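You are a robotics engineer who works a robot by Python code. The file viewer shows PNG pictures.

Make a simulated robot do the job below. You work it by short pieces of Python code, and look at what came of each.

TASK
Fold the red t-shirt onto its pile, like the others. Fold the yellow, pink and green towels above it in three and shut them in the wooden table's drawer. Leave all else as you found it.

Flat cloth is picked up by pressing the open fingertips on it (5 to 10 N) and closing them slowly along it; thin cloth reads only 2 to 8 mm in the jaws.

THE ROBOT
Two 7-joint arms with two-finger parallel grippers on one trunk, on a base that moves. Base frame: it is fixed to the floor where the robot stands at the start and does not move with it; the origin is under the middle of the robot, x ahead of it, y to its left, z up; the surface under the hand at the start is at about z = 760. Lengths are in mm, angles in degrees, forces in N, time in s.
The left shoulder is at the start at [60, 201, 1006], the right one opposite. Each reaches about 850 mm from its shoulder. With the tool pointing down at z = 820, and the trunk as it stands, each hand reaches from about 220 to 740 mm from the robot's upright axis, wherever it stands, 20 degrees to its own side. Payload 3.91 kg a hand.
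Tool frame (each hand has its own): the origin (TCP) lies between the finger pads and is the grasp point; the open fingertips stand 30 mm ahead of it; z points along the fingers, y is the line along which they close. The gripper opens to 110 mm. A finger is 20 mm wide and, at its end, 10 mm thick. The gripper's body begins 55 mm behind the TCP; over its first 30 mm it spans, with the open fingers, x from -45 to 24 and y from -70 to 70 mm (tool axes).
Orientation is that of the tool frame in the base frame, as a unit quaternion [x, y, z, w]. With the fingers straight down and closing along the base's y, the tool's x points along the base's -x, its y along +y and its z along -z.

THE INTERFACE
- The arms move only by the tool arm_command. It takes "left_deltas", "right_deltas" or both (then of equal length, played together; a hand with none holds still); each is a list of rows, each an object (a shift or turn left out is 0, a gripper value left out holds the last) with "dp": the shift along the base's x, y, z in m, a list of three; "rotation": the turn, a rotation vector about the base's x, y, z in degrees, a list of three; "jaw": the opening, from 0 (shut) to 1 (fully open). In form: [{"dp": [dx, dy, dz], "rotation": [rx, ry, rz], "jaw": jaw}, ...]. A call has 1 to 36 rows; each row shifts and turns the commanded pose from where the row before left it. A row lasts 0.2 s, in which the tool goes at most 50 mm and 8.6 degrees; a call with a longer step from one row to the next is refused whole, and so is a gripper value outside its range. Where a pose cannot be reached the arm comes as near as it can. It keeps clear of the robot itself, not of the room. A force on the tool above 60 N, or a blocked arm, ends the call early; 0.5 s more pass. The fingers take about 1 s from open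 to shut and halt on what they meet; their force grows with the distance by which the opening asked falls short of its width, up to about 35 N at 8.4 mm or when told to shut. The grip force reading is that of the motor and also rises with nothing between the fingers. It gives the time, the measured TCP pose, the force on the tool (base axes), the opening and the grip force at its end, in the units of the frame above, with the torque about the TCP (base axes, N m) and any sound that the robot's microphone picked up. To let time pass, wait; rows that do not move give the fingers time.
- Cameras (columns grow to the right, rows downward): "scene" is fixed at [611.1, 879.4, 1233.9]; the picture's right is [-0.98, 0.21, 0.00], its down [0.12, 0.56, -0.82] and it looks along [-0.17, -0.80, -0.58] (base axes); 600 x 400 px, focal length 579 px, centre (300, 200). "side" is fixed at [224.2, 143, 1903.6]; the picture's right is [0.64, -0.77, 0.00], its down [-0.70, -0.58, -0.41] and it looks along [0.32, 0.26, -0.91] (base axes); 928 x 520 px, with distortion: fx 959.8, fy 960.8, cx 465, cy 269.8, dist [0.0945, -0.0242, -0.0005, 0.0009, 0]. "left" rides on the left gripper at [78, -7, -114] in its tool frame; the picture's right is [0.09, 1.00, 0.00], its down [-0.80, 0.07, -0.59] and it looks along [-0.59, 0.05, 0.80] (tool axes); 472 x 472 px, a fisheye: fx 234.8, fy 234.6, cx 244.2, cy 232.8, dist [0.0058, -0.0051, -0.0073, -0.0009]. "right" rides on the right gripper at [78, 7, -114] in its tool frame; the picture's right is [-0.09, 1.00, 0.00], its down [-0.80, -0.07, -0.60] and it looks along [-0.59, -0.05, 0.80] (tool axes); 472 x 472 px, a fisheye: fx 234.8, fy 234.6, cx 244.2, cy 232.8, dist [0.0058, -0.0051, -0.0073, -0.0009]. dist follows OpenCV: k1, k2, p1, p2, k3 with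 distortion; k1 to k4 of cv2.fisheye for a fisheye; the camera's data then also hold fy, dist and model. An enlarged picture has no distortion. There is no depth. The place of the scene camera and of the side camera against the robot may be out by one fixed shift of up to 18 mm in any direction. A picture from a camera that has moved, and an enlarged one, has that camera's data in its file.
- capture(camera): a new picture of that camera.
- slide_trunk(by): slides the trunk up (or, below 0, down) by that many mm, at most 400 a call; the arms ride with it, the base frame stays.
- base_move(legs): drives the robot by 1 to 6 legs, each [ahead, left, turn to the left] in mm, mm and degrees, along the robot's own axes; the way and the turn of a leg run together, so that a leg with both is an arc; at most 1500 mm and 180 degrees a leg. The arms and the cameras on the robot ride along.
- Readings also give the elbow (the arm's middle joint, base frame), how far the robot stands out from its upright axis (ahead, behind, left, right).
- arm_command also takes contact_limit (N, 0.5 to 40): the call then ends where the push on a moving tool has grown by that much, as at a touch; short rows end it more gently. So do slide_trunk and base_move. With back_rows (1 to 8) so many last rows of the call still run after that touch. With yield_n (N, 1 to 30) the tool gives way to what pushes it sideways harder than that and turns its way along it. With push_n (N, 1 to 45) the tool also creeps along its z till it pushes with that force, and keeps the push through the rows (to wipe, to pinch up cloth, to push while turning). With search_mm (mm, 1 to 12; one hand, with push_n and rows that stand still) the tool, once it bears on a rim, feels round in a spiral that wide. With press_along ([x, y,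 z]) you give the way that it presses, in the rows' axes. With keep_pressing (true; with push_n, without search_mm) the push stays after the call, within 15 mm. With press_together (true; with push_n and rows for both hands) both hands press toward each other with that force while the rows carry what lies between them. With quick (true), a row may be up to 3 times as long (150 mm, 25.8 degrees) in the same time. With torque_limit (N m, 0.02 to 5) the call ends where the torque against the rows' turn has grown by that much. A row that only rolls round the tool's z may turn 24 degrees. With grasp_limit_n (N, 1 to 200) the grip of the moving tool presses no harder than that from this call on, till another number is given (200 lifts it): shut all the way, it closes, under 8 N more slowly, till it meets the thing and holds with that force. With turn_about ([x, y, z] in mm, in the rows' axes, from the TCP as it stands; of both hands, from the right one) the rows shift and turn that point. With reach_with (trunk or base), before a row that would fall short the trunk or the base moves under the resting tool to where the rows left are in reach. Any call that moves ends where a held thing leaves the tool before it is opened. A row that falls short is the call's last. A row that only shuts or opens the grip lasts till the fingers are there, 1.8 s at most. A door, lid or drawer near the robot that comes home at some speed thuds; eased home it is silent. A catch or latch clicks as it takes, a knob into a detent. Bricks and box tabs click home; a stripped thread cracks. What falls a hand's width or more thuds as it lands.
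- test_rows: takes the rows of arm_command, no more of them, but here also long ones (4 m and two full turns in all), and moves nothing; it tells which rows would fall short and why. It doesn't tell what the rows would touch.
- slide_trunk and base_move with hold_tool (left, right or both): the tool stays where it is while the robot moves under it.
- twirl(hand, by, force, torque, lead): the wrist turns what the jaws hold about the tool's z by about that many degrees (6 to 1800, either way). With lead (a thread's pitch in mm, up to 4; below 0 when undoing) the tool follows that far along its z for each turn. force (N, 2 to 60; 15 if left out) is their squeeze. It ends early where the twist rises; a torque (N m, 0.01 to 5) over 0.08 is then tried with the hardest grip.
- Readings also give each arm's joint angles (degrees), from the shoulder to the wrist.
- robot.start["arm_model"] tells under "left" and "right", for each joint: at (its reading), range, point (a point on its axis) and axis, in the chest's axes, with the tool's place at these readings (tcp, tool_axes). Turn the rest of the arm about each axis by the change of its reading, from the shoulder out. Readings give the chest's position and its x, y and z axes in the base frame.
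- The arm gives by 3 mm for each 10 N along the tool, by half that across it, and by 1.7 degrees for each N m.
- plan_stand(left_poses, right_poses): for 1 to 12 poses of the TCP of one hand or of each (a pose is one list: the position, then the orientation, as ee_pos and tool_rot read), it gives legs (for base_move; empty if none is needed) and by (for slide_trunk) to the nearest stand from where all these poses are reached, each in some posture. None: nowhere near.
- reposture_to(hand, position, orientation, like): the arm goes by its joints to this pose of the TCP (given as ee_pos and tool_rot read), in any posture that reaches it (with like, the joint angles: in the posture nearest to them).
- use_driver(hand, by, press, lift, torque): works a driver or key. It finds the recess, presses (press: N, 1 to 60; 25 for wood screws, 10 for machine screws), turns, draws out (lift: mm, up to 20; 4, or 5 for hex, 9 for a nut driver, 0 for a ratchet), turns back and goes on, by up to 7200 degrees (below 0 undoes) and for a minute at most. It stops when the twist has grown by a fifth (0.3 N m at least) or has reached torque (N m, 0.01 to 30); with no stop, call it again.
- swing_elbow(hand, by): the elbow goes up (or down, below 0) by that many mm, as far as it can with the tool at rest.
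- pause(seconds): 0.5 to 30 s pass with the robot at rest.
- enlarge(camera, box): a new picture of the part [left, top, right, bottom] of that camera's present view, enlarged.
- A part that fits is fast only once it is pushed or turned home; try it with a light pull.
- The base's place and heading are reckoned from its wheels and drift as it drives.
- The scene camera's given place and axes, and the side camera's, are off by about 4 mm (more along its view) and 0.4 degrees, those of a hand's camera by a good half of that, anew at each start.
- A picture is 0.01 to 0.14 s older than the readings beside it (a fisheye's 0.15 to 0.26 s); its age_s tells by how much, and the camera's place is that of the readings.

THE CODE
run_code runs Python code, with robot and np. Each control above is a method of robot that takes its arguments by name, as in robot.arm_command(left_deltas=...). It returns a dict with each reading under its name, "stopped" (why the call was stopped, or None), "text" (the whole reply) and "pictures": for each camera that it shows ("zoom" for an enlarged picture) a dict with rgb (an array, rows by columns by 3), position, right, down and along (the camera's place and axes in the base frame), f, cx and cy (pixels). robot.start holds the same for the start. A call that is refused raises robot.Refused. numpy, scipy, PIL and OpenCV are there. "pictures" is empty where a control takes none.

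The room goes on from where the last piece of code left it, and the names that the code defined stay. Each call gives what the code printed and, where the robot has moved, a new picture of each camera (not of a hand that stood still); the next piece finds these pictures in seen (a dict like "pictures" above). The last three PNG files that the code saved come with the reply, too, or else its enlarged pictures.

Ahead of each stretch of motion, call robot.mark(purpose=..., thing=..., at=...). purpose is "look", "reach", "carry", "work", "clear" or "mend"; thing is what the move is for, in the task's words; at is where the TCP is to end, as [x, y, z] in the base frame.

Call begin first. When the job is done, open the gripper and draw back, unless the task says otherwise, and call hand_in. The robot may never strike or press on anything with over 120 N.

Request:
begin()

```text
The code runs in /workdir/runs/start0.
clock: 0.0
left_ee_pos: [351.8, 424.3, 910.1]
left_tool_rot: [-0.001, 1.0, 0.0, 0.0]
left_contact_force: [0.0, 0.0, 0.0]
left_torque: [0.0, 0.0, 0.0]
left_grip_width: 110.0
left_finger_force: 0.0
left_joint angles: [25.8, 10.9, -5.2, 108.3, -20.7, 52.0, -19.2]
left_elbow: [118.0, 341.0, 1307.9]
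right_ee_pos: [443.6, 40.1, 929.8]
right_tool_rot: [0.0, 1.0, 0.0, -0.001]
right_contact_force: [0.0, 0.0, 0.0]
right_torque: [0.0, 0.0, 0.0]
right_grip_width: 110.0
right_finger_force: 0.0
right_joint angles: [-39.2, 43.7, -5.8, 87.5, -14.2, 61.2, 42.7]
right_elbow: [241.0, -147.0, 1286.0]
trunk travel left (down, up): [-450.0, 140.0]
robot x, y, heading: [-0.7, -0.6, 0.2]
stands out: [500.0, 290.0, 490.0, 300.0]
chest position: [1.6, 1.1, 1005.5]
chest axes: [[1.0, 0.0, -0.0016], [0.0, 1.0, -0.0011], [0.0016, 0.0011, 1.0]]
at 0 s; pictures: scene, right, left, side
```

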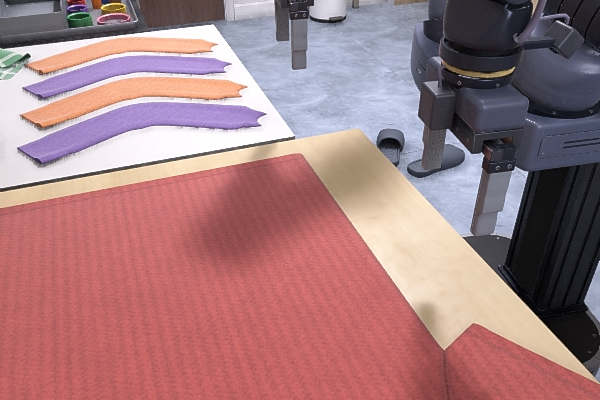

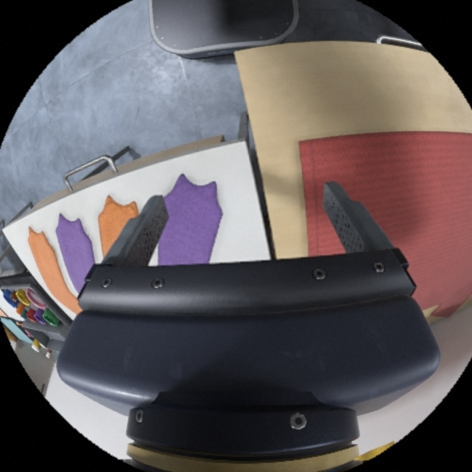

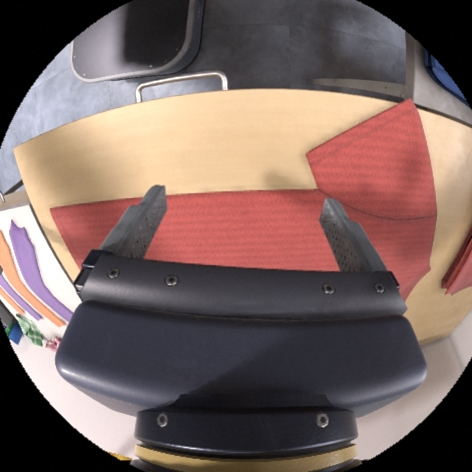

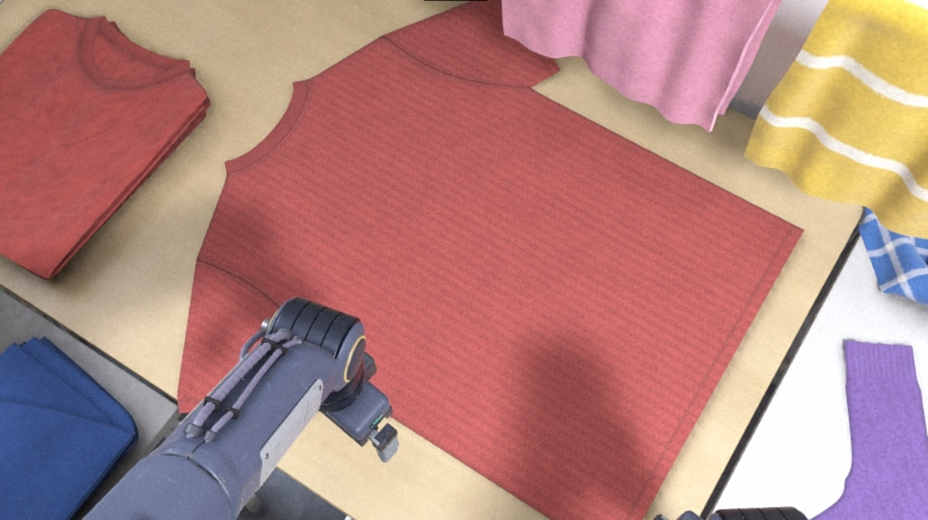

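```python
import numpy as np, cv2
from PIL import Image
S=robot.start
print(S.keys())
for k,v in S['pictures'].items():
    print(k,{a:(b if a!='rgb' else b.shape) for a,b in v.items()})
print(S['arm_model'])
print([m for m in dir(robot) if not m.startswith('_')])
def save(name,rgb,s=1):
    im=Image.fromarray(np.asarray(rgb).astype(np.uint8))
    if s!=1: im=im.resize((int(im.width*s),int(im.height*s)),Image.LANCZOS)
    im.save(name)
save('side.png',S['pictures']['side']['rgb'],1.7)
save('left.png',S['pictures']['left']['rgb'],2.5)
save('right.png',S['pictures']['right']['rgb'],2.5)
```

```text
dict_keys(['stopped', 'text', 'clock', 'left_ee_pos', 'left_tool_rot', 'left_contact_force', 'left_torque', 'left_grip_width', 'left_finger_force', 'left_joint angles', 'left_elbow', 'right_ee_pos', 'right_tool_rot', 'right_contact_force', 'right_torque', 'right_grip_width', 'right_finger_force', 'right_joint angles', 'right_elbow', 'trunk travel left (down, up)', 'robot x, y, heading', 'stands out', 'chest position', 'chest axes', 'pictures', 'arm_model'])
scene {'position': array([ 611.1,  879.4, 1233.9]), 'right': array([-0.977 ,  0.2133,  0.    ]), 'down': array([ 0.1233,  0.5648, -0.816 ]), 'along': array([-0.174 , -0.7972, -0.5781]), 'f': 578.8, 'cx': 300.0, 'cy': 200.0, 'age_s': 0.032, 'rgb': (400, 600, 3)}
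right {'position': array([ 365.4,   46.8, 1044.1]), 'right': array([8.790e-02, 9.962e-01, 8.000e-04]), 'down': array([ 0.8017, -0.0713,  0.5936]), 'along': array([ 0.5913, -0.0515, -0.8049]), 'f': 234.8, 'cx': 244.2, 'cy': 232.8, 'fy': 234.6, 'dist': array([ 0.0058, -0.0051, -0.0073, -0.0009]), 'model': 'fisheye', 'age_s': 0.162, 'rgb': (472, 472, 3)}
left {'position': array([ 274. ,  416.7, 1023.8]), 'right': array([-0.0889,  0.9961,  0.0024]), 'down': array([0.8007, 0.07  , 0.595 ]), 'along': array([ 0.5924,  0.0548, -0.8038]), 'f': 234.8, 'cx': 244.2, 'cy': 232.8, 'fy': 234.6, 'dist': array([ 0.0058, -0.0051, -0.0073, -0.0009]), 'model': 'fisheye', 'age_s': 0.173, 'rgb': (472, 472, 3)}
side {'position': array([ 224.2,  143. , 1903.6]), 'right': array([ 0.6408, -0.7677,  0.    ]), 'down': array([-0.7001, -0.5844, -0.4104]), 'along': array([ 0.3151,  0.263 , -0.9119]), 'f': 959.8, 'cx': 465.0, 'cy': 269.8, 'fy': 960.8, 'dist': array([ 0.0945, -0.0242, -0.0005,  0.0009,  0.    ]), 'model': 'radial', 'age_s': 0.031, 'rgb': (520, 928, 3)}
{'left': {'at': [25.79, 10.89, -5.24, 108.31, -20.68, 51.96, -19.21], 'range': [[-129.0, 129.0], [-84.0, 118.0], [-147.0, 147.0], [2.0, 152.0], [-164.0, 164.0], [-115.0, 115.0], [-172.0, 172.0]], 'point': [[58.6, 145.3, -150.7], [58.4, 200.3, 0.5], [75.5, 242.2, 91.3], [115.4, 339.9, 303.1], [189.8, 366.0, 241.9], [348.0, 421.6, 111.9], [348.3, 421.8, 41.9]], 'axis': [[-0.0015, 0.3419, 0.9398], [-0.4345, 0.8462, -0.3085], [-0.1687, -0.413, -0.895], [-0.5135, 0.8119, -0.2778], [-0.7457, -0.2621, 0.6126], [-0.3305, 0.9438, 0.0015], [-0.0038, -0.0029, 1.0]], 'slides': [False, False, False, False, False, False, False], 'tcp': [348.8, 422.2, -93.1], 'tool_axes': [[-1.0, -0.0015, -0.0038], [-0.0015, 1.0, 0.0029], [0.0038, 0.0029, -1.0]]}, 'right':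 {'at': [-39.18, 43.7, -5.83, 87.54, -14.15, 61.23, 42.7], 'range': [[-129.0, 129.0], [-84.0, 118.0], [-147.0, 147.0], [2.0, 152.0], [-164.0, 164.0], [-115.0, 115.0], [-172.0, 172.0]], 'point': [[58.6, -147.2, -151.0], [58.4, -202.5, 0.1], [112.5, -186.2, 84.2], [238.9, -148.1, 280.6], [303.3, -88.6, 232.8], [440.2, 37.7, 131.1], [440.3, 37.8, 61.1]], 'axis': [[0.0015, 0.344, -0.939], [-0.6322, 0.7279, 0.2656], [0.5342, 0.1611, 0.8299], [-0.5719, 0.7918, 0.2144], [0.645, 0.5955, -0.479], [-0.6785, 0.7346, -0.0003], [0.0021, 0.0016, -1.0]], 'slides': [False, False, False, False, False, False, False], 'tcp': [440.6, 38.0, -73.9], 'tool_axes': [[-1.0, -0.0004, -0.0021], [-0.0004, 1.0, 0.0016], [0.0021, 0.0016, -1.0]]}}
['Refused', 'start']
at 0 s; pictures: side.png, left.png, right.png
```

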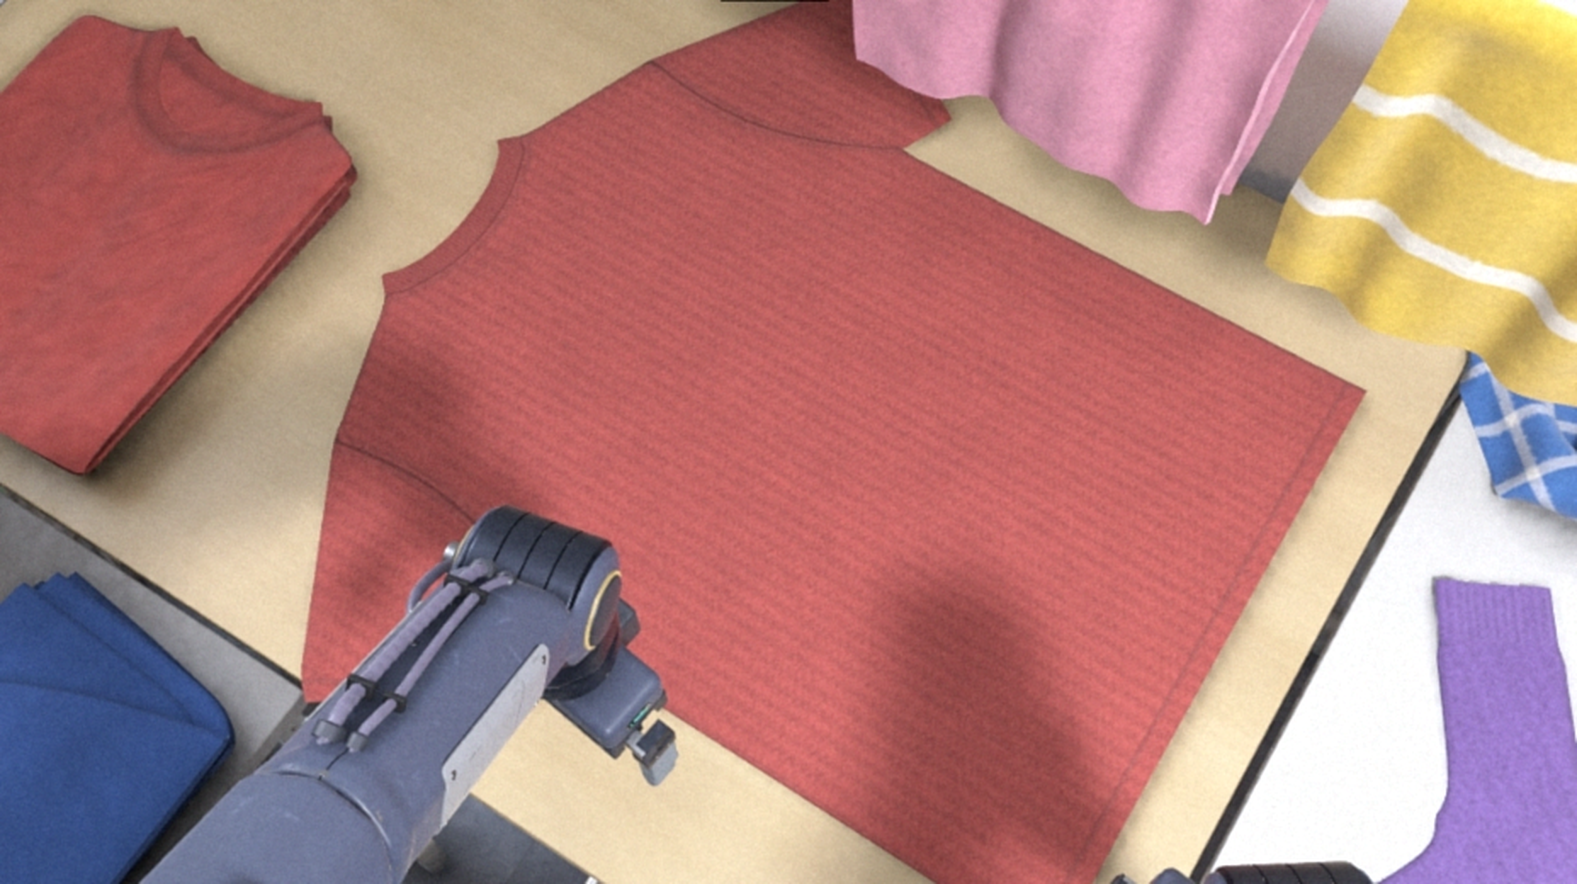

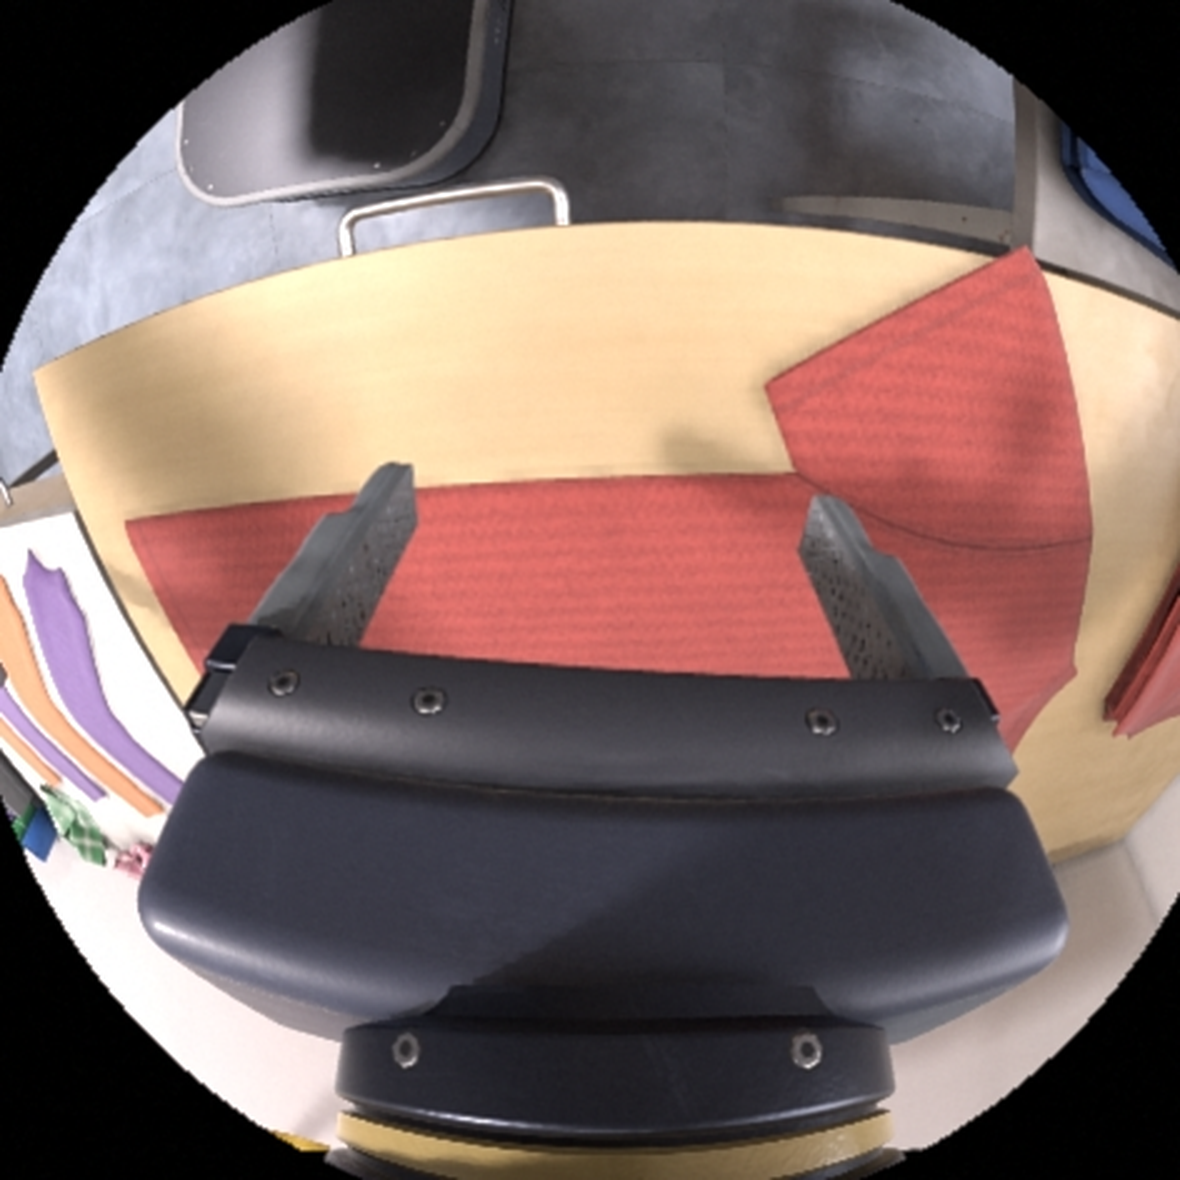

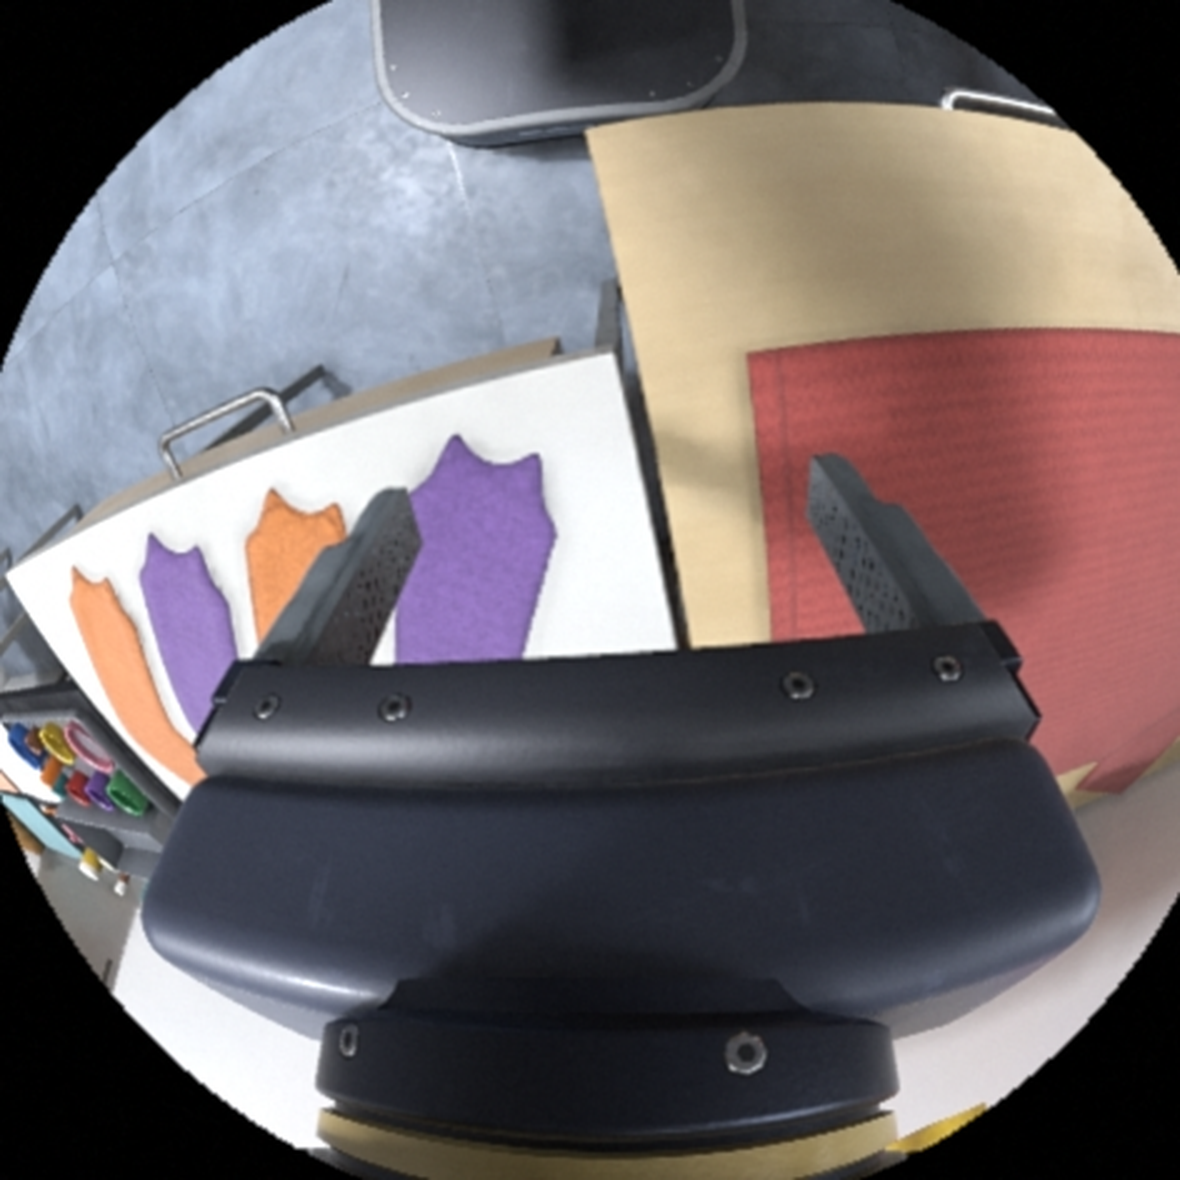

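```python
from scipy.spatial.transform import Rotation as Rot
def Kmat(c): return np.array([[c['f'],0,c['cx']],[0,c.get('fy',c['f']),c['cy']],[0,0,1.]])
def camR(c): return np.stack([c['right'],c['down'],c['along']],1).astype(float)
def rays(c,uv):
    uv=np.asarray(uv,float).reshape(-1,1,2)
    m=c.get('model')
    if m=='fisheye':
        x=(uv[:,0,0]-c['cx'])/c['f']; y=(uv[:,0,1]-c['cy'])/c['fy']
        rd=np.hypot(x,y); th=rd.copy(); k=c['dist']
        for i in range(20):
            th=rd/(1+k[0]*th**2+k[1]*th**4+k[2]*th**6+k[3]*th**8)
        s=np.sin(th)/np.maximum(rd,1e-9)
        d=np.stack([x*s,y*s,np.cos(th)],1)
    else:
        n=cv2.undistortPoints(uv,Kmat(c),np.asarray(c['dist'],float) if m=='radial' else None).reshape(-1,2)
        d=np.c_[n,np.ones(len(n))]
    d=d@camR(c).T
    return d/np.linalg.norm(d,axis=1,keepdims=True)
def onz(c,uv,z):
    d=rays(c,uv); p=np.asarray(c['position'],float)
    return p+d*((z-p[2])/d[:,2])[:,None]
def onax(c,uv,ax,val):
    d=rays(c,uv); p=np.asarray(c['position'],float)
    return p+d*((val-p[ax])/d[:,ax])[:,None]
def proj(c,P):
    P=np.asarray(P,float).reshape(-1,3)
    q=(P-np.asarray(c['position'],float))@camR(c)
    m=c.get('model')
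    if m=='fisheye':
        r=np.hypot(q[:,0],q[:,1]); th=np.arctan2(r,q[:,2]); k=c['dist']
        td=th*(1+k[0]*th**2+k[1]*th**4+k[2]*th**6+k[3]*th**8)
        s=td/np.maximum(r,1e-9)
        o=np.stack([q[:,0]*s*c['f']+c['cx'],q[:,1]*s*c['fy']+c['cy']],1)
        o[th>1.45]=-999
        return o
    x=q[:,0]/q[:,2]; y=q[:,1]/q[:,2]
    bad=(q[:,2]<=0)
    if m=='radial':
        k1,k2,p1,p2,k3=c['dist']; r2=x*x+y*y; bad|=r2>1.2
        a=1+k1*r2+k2*r2**2+k3*r2**3
        x,y=x*a+2*p1*x*y+p2*(r2+2*x*x), y*a+p1*(r2+2*y*y)+2*p2*x*y
    o=np.stack([x*c['f']+c['cx'],y*c.get('fy',c['f'])+c['cy']],1); o[bad]=-999
    return o
def tri(obs):
    A=np.zeros((3,3)); b=np.zeros(3); L=[]
    for c,uv in obs:
        d=rays(c,[uv])[0]; p=np.asarray(c['position'],float); M=np.eye(3)-np.outer(d,d); A+=M; b+=M@p; L.append((M,p))
    X=np.linalg.solve(A,b)
    return X,[round(float(np.linalg.norm(M@(X-p))),1) for M,p in L]
def ortho(c,z,xr=(150,1150),yr=(-100,1250),s=1.0,grid=100,name=None):
    # image: up=+x, left=+y
    H=int((xr[1]-xr[0])*s); W=int((yr[1]-yr[0])*s)
    X,Y=np.meshgrid(xr[1]-np.arange(H)/s,yr[1]-np.arange(W)/s,indexing='ij')
    uv=proj(c,np.stack([X.ravel(),Y.ravel(),np.full(X.size,z)],1)).reshape(H,W,2).astype(np.float32)
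    im=cv2.remap(np.ascontiguousarray(c['rgb']).astype(np.uint8),uv[...,0],uv[...,1],cv2.INTER_CUBIC)
    if grid:
        ov=im.copy()
        for x in range(int(np.ceil(xr[0]/grid)*grid),int(xr[1])+1,grid):
            r=int(round((xr[1]-x)*s)); cv2.line(ov,(0,r),(W,r),(0,255,255),1)
        for y in range(int(np.ceil(yr[0]/grid)*grid),int(yr[1])+1,grid):
            q=int(round((yr[1]-y)*s)); cv2.line(ov,(q,0),(q,H),(0,255,255),1)
        im=cv2.addWeighted(ov,0.35,im,0.65,0)
        for x in range(int(np.ceil(xr[0]/grid)*grid),int(xr[1])+1,grid):
            r=int(round((xr[1]-x)*s)); cv2.putText(im,str(x),(2,r-2),0,0.45,(255,255,0),1)
        for y in range(int(np.ceil(yr[0]/grid)*grid),int(yr[1])+1,grid):
            q=int(round((yr[1]-y)*s)); cv2.putText(im,str(y),(q+2,12),0,0.45,(255,255,0),1)
    if name: Image.fromarray(im).save(name)
    return im
P0=S['pictures']
ortho(P0['side'],760,name='o1.png'); ortho(P0['left'],760,xr=(0,1150),name='o2.png'); ortho(P0['scene'],760,yr=(-500,850),name='o3.png')
print(tri([(P0['scene'],(302,153)),(P0['right'],(749/2.5,353/2.5)),(P0['left'],(126/2.5,521/2.5))]))
print(tri([(P0['scene'],(359,129)),(P0['right'],(586/2.5,129/2.5)),(P0['left'],(34/2.5,373/2.5))]))
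print(tri([(P0['scene'],(474,323)),(P0['left'],(765/2.5,385/2.5))]))
```

```text
(array([440.8309458 , 109.73596376, 764.44220377]), [1.9, 2.3, 3.5])
(array([327.53001169,  41.65926247, 759.68166839]), [2.7, 2.9, 5.0])
(array([341.11933845, 496.95941476, 768.54522492]), [4.4, 4.4])
at 0 s; pictures: o1.png, o2.png, o3.png
```

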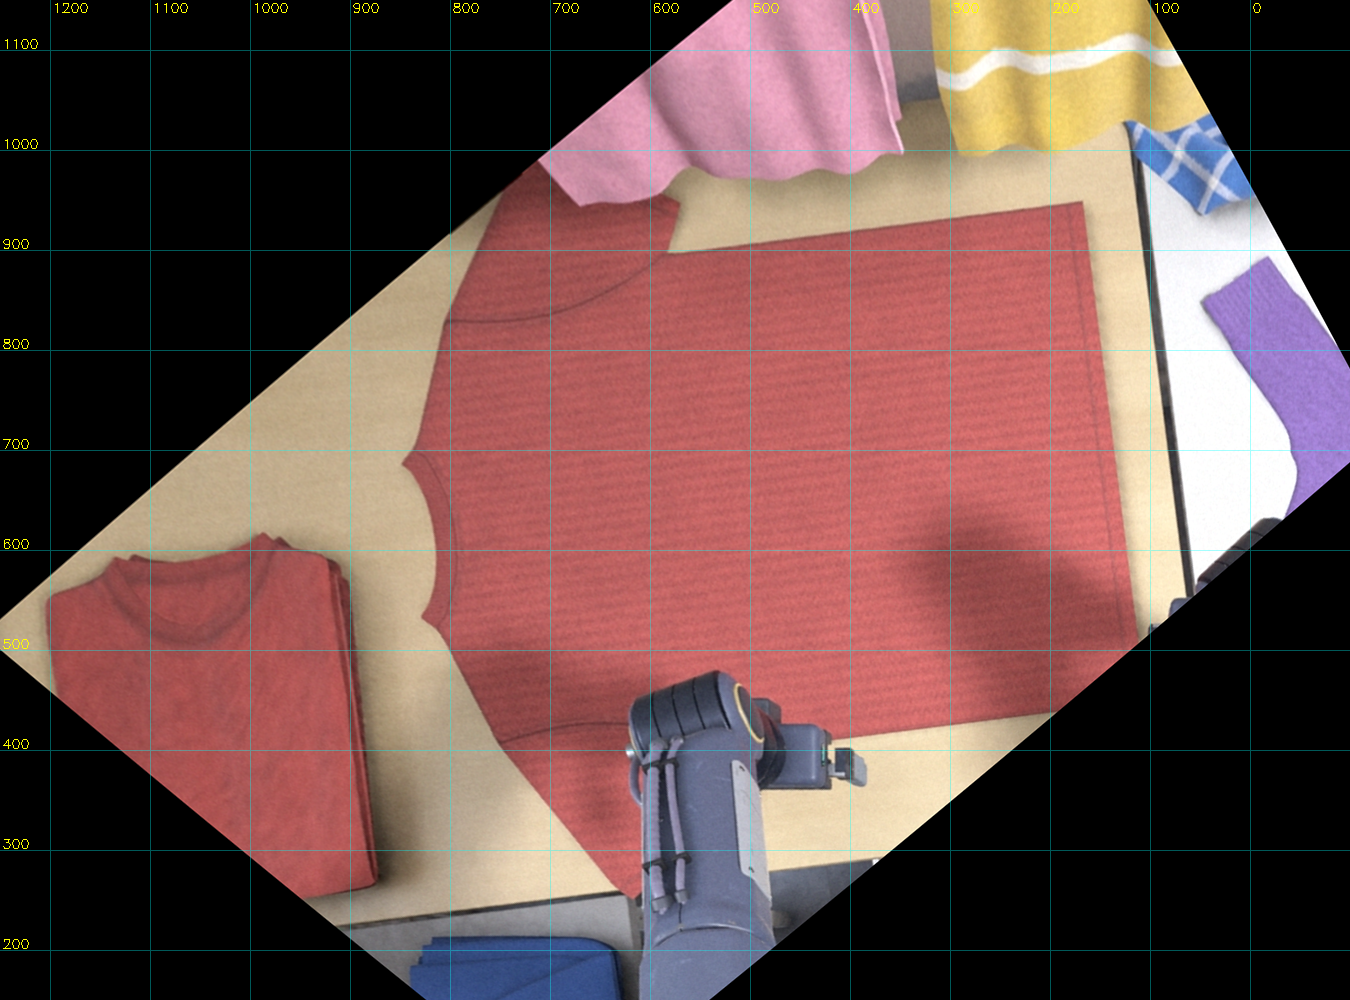

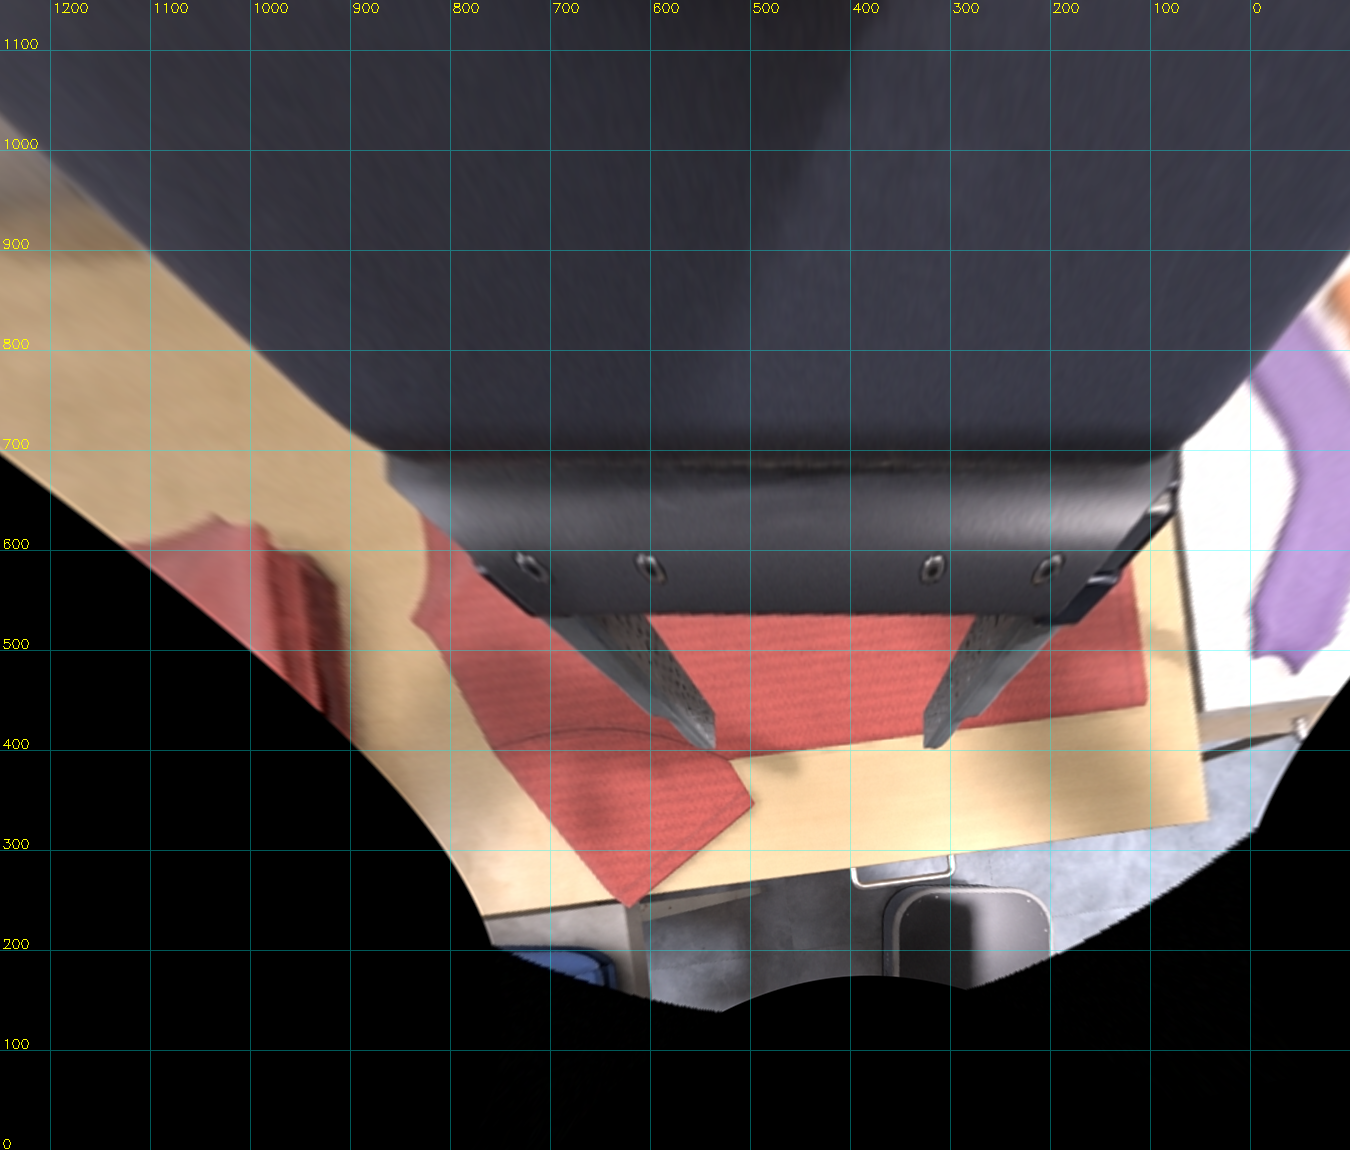

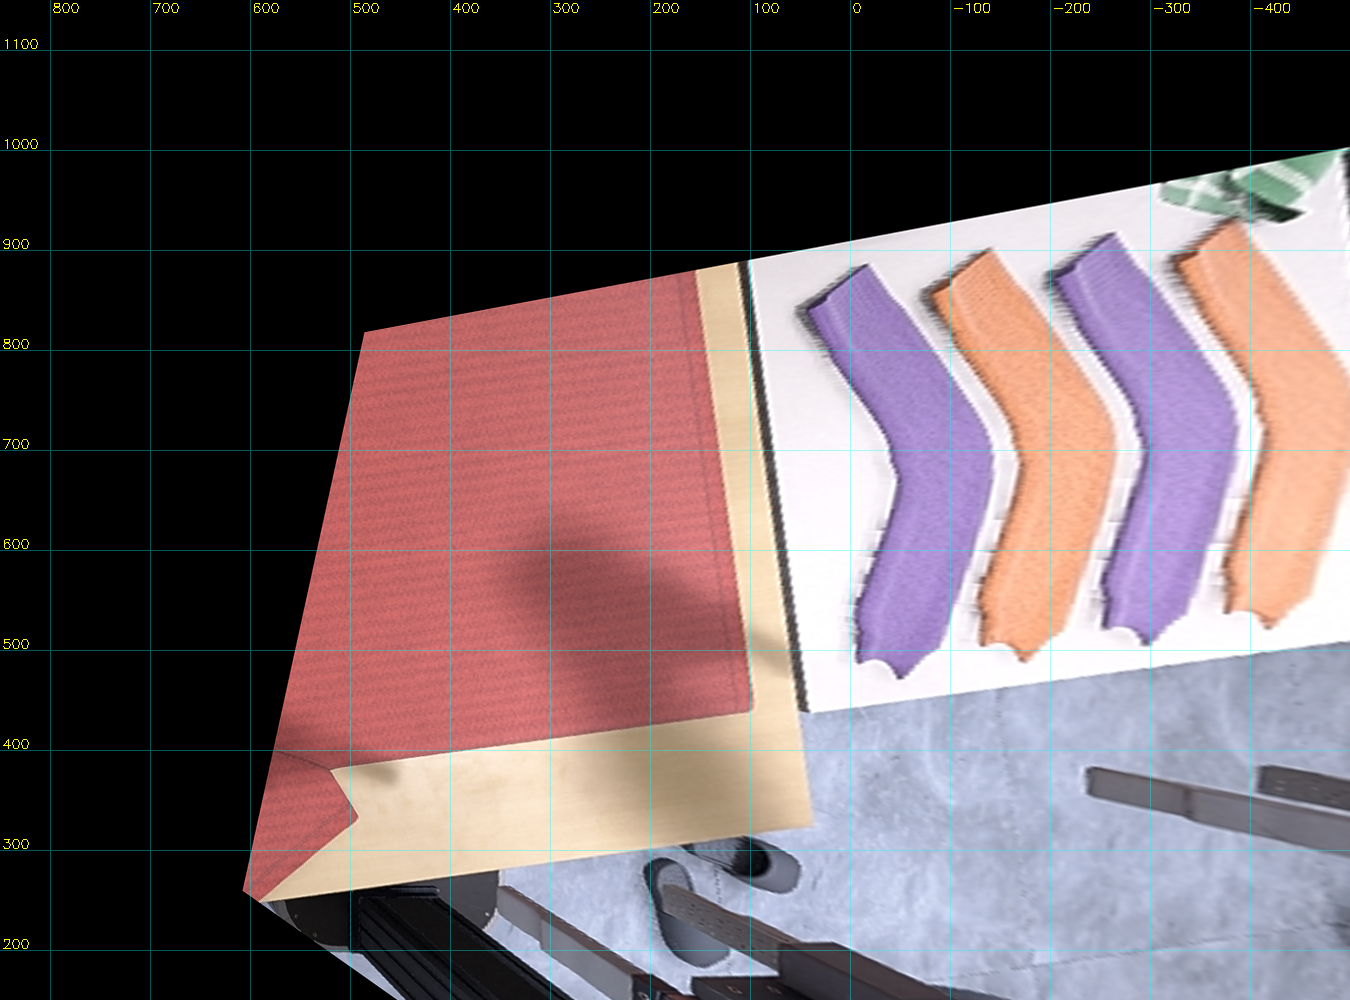

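```python
z1=robot.enlarge(camera='side',box=[0,0,330,300])['pictures']['zoom']
z2=robot.enlarge(camera='side',box=[480,0,928,320])['pictures']['zoom']
z3=robot.enlarge(camera='side',box=[0,260,400,520])['pictures']['zoom']
print({a:(b if a!='rgb' else b.shape) for a,b in z1.items()})
```

```text
{'position': array([ 224.2,  143. , 1903.6]), 'right': array([ 0.6408, -0.7677,  0.    ]), 'down': array([-0.7001, -0.5844, -0.4104]), 'along': array([ 0.3151,  0.263 , -0.9119]), 'f': 1674.2, 'cx': 835.1, 'cy': 465.7, 'age_s': 0.031, 'rgb': (518, 928, 3)}
at 0 s; pictures: 002_zoom.png, 003_zoom.png, 004_zoom.png
```

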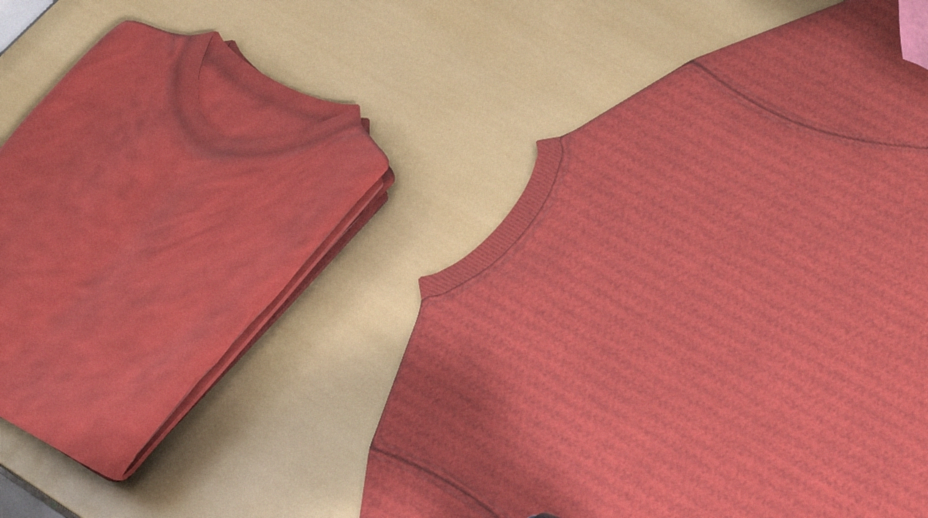

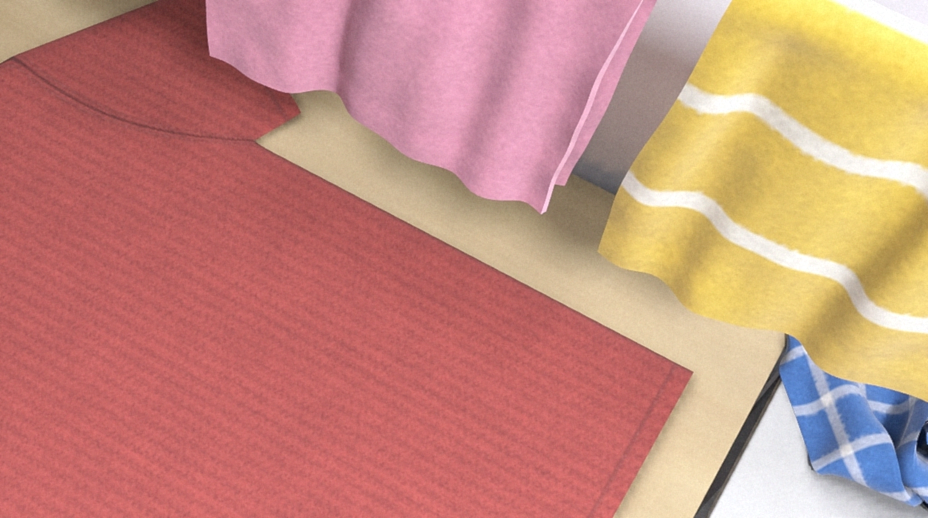

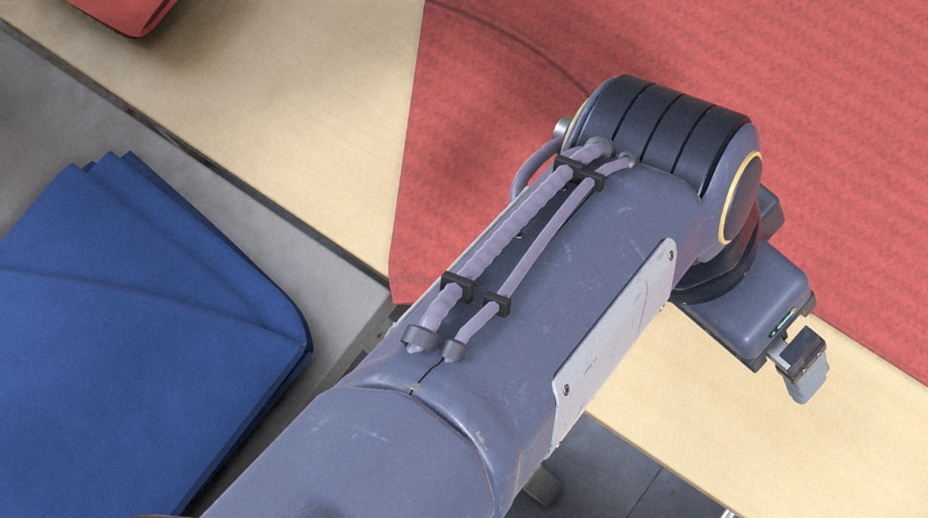

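```python
def view(c,d,up=(0,0,1),fov=70,W=900,H=700,name=None):
    d=np.array(d,float); d/=np.linalg.norm(d); r=np.cross(d,up); r/=np.linalg.norm(r); dn=np.cross(d,r)
    f=W/2/np.tan(np.radians(fov/2))
    v=dict(position=np.array(c['position'],float),right=r,down=dn,along=d,f=f,cx=W/2,cy=H/2)
    U,V=np.meshgrid(np.arange(W),np.arange(H))
    D=d+((U-W/2)/f)[...,None]*r+((V-H/2)/f)[...,None]*dn
    uv=proj(c,v['position']+100*D.reshape(-1,3)).reshape(H,W,2).astype(np.float32)
    v['rgb']=cv2.remap(np.ascontiguousarray(c['rgb']).astype(np.uint8),uv[...,0],uv[...,1],cv2.INTER_CUBIC)
    if name: save(name,v['rgb'])
    return v
z4=robot.enlarge(camera='scene',box=[350,0,600,400])['pictures']['zoom']
z5=robot.enlarge(camera='left',box=[60,0,472,140])['pictures']['zoom']
z6=robot.enlarge(camera='right',box=[120,0,472,140])['pictures']['zoom']
for z in (z4,z5,z6): print({a:(b if a!='rgb' else b.shape) for a,b in z.items()})
```

```text
{'position': array([ 611.1,  879.4, 1233.9]), 'right': array([-0.977 ,  0.2133,  0.    ]), 'down': array([ 0.1233,  0.5648, -0.816 ]), 'along': array([-0.174 , -0.7972, -0.5781]), 'f': 578.8, 'cx': 300.0, 'cy': 200.0, 'age_s': 0.032, 'rgb': (400, 600, 3)}
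{'position': array([ 274. ,  416.7, 1023.8]), 'right': array([-0.0889,  0.9961,  0.0024]), 'down': array([0.8007, 0.07  , 0.595 ]), 'along': array([ 0.5924,  0.0548, -0.8038]), 'f': 110.1, 'cx': 235.8, 'cy': 235.8, 'age_s': 0.173, 'rgb': (472, 472, 3)}
{'position': array([ 365.4,   46.8, 1044.1]), 'right': array([8.790e-02, 9.962e-01, 8.000e-04]), 'down': array([ 0.8017, -0.0713,  0.5936]), 'along': array([ 0.5913, -0.0515, -0.8049]), 'f': 110.1, 'cx': 235.8, 'cy': 235.8, 'age_s': 0.162, 'rgb': (472, 472, 3)}
at 0 s; pictures: 005_zoom.png, 006_zoom.png, 007_zoom.png
```

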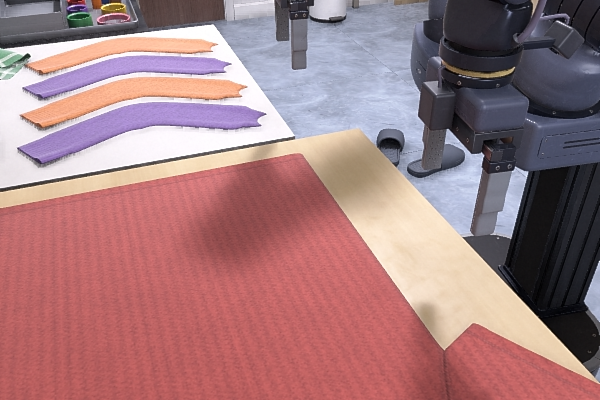

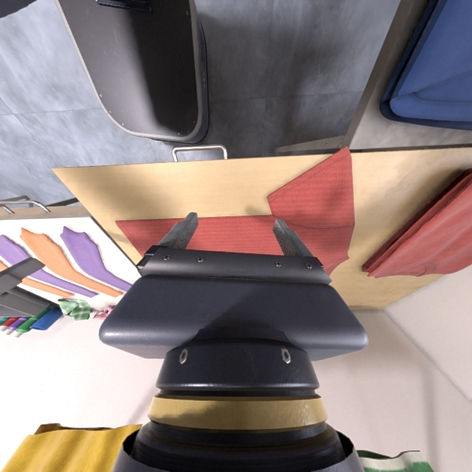

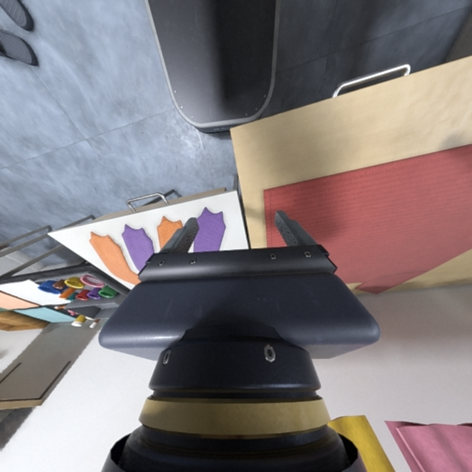

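```python
save('a.png',z5['rgb'],2.5); save('b.png',z6['rgb'],2.5)
TH=np.radians(7.1)
def uv_(P):
    P=np.asarray(P,float); c,s=np.cos(TH),np.sin(TH); Q=P.copy()
    Q[...,0]=P[...,0]*c+P[...,1]*s; Q[...,1]=-P[...,0]*s+P[...,1]*c; return Q
def xy_(P):
    P=np.asarray(P,float); c,s=np.cos(TH),np.sin(TH); Q=P.copy()
    Q[...,0]=P[...,0]*c-P[...,1]*s; Q[...,1]=P[...,0]*s+P[...,1]*c; return Q
np.set_printoptions(precision=1,suppress=True,linewidth=160)
for n,o in dict(pinkR=[(P0['side'],(711,131)),(z6,(385,421))],yelL=[(P0['side'],(746,155)),(z6,(365,416)),(z5,(141,425))],
   hR=[(z5,(174,149)),(z6,(340,83))],hL=[(z5,(224,146)),(z6,(409,66))]).items():
    X,e=tri(o); print(n,X,uv_(X),e)
```

```text
pinkR [ 781.4  287.2 1083.2] [ 810.9  188.4 1083.2] [2.0, 2.0]
yelL [ 779.4  249.4 1078.5] [ 804.3  151.2 1078.5] [2.8, 3.5, 1.8]
hR [272.8 266.4 684.4] [303.7 230.6 684.4] [4.3, 4.3]
hL [259.8 387.8 683.7] [305.8 352.7 683.7] [0.7, 0.7]
at 0 s; pictures: a.png, b.png
```

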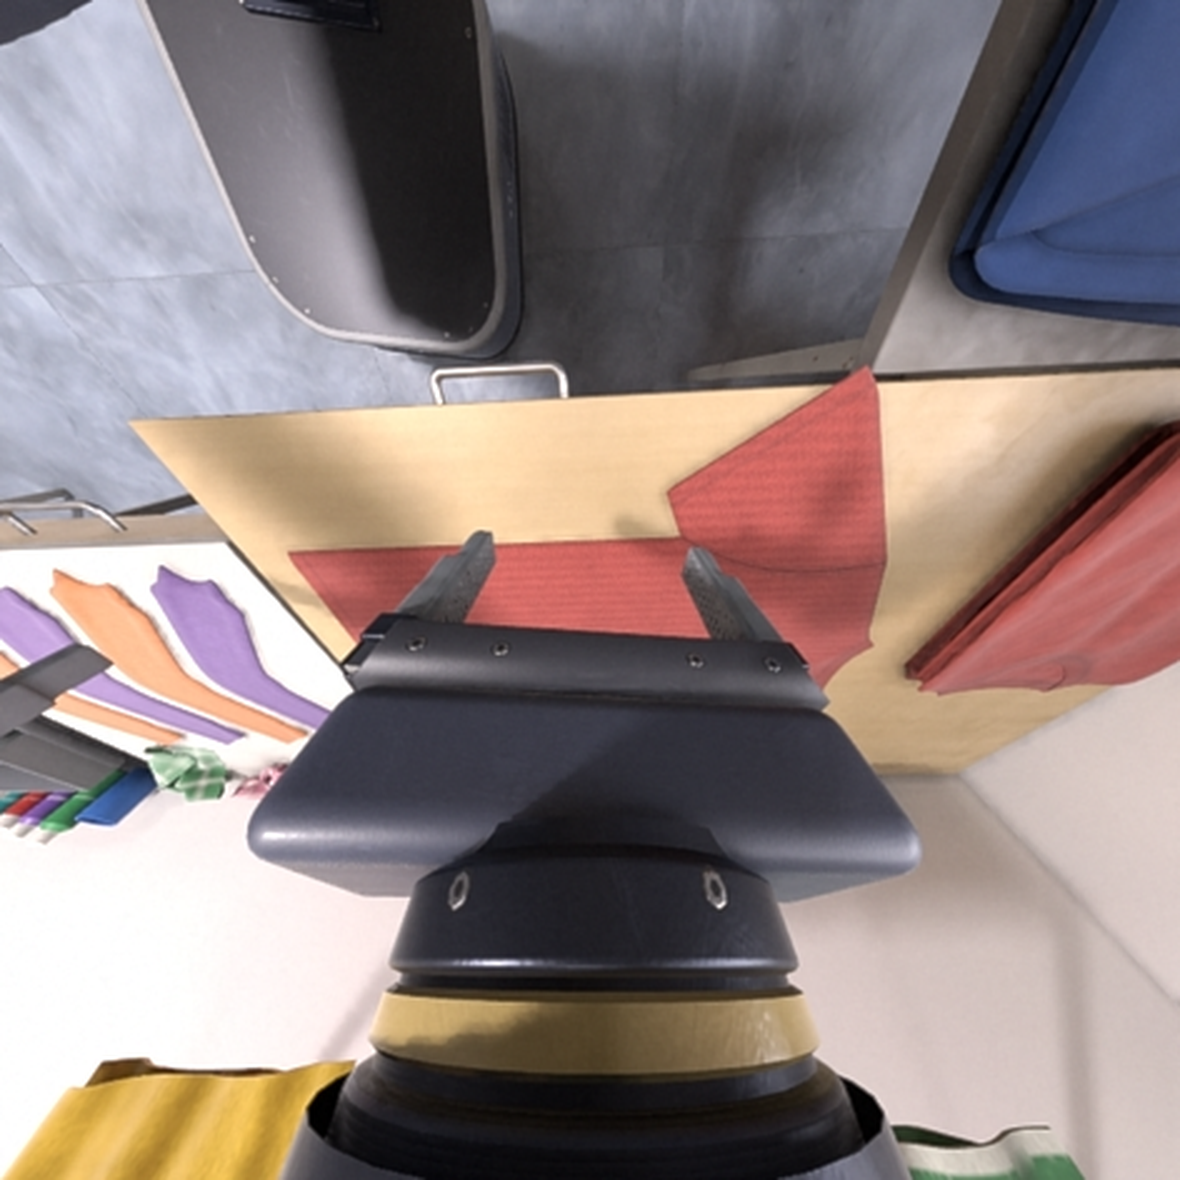

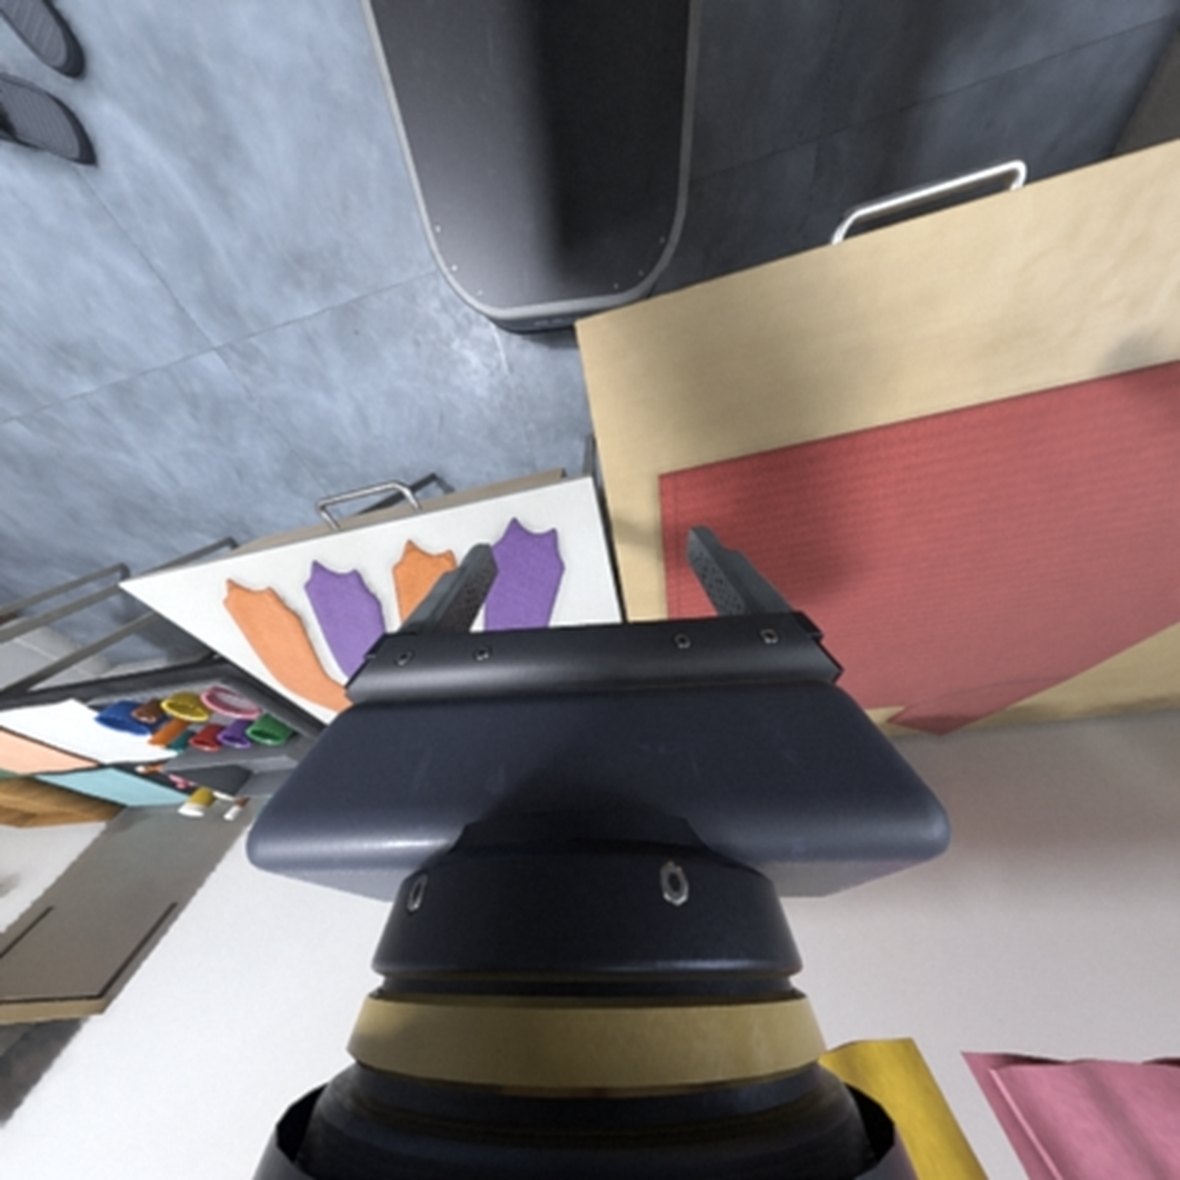

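```python
def T(n,o):
    X,e=tri(o); print(n,'xy',X,'uv',uv_(X),e); return X
s=2.5
T('screwFL',[(z5,(447/s,333/s)),(z6,(615/s,273/s))]);T('screwFL2',[(z5,(486/s,305/s)),(z6,(662/s,240/s))]);T('screwFR2',[(z5,(252/s,239/s)),(z6,(437/s,229/s))])
for zz in (200,250,300):
    print(zz,onz(z5,np.array([(245,12),(378,28),(400,347),(497,250),(230,200)])/s,zz))
ortho(z5,260,xr=(-400,500),yr=(-500,800),name='a.png')
ortho(z5,760,xr=(-100,1100),yr=(0,1400),name='b.png')
ortho(z6,260,xr=(-400,500),yr=(-700,700),name='c.png')
```

```text
screwFL xy [203.4 114.7 252.3] uv [216.1  88.7 252.3] [9.8, 9.8]
screwFL2 xy [161.3 201.5 246.9] uv [185.  180.  246.9] [2.3, 2.3]
screwFR2 xy [ 112.7 -209.4  245.8] uv [  85.9 -221.7  245.8] [3.1, 3.1]
200 [[-117.3 -119.9  200. ]
 [-122.8   68.6  200. ]
 [ 241.9  -12.4  200. ]
 [  78.4  220.6  200. ]
 [  61.9 -255.4  200. ]]
250 [[ -93.6  -87.4  250. ]
 [ -98.7   89.7  250. ]
 [ 243.8   13.6  250. ]
 [  90.3  232.5  250. ]
 [  74.8 -214.6  250. ]]
300 [[ -69.8  -54.8  300. ]
 [ -74.6  110.8  300. ]
 [ 245.8   39.7  300. ]
 [ 102.1  244.4  300. ]
 [  87.6 -173.8  300. ]]
at 0 s; pictures: a.png, b.png, c.png
```

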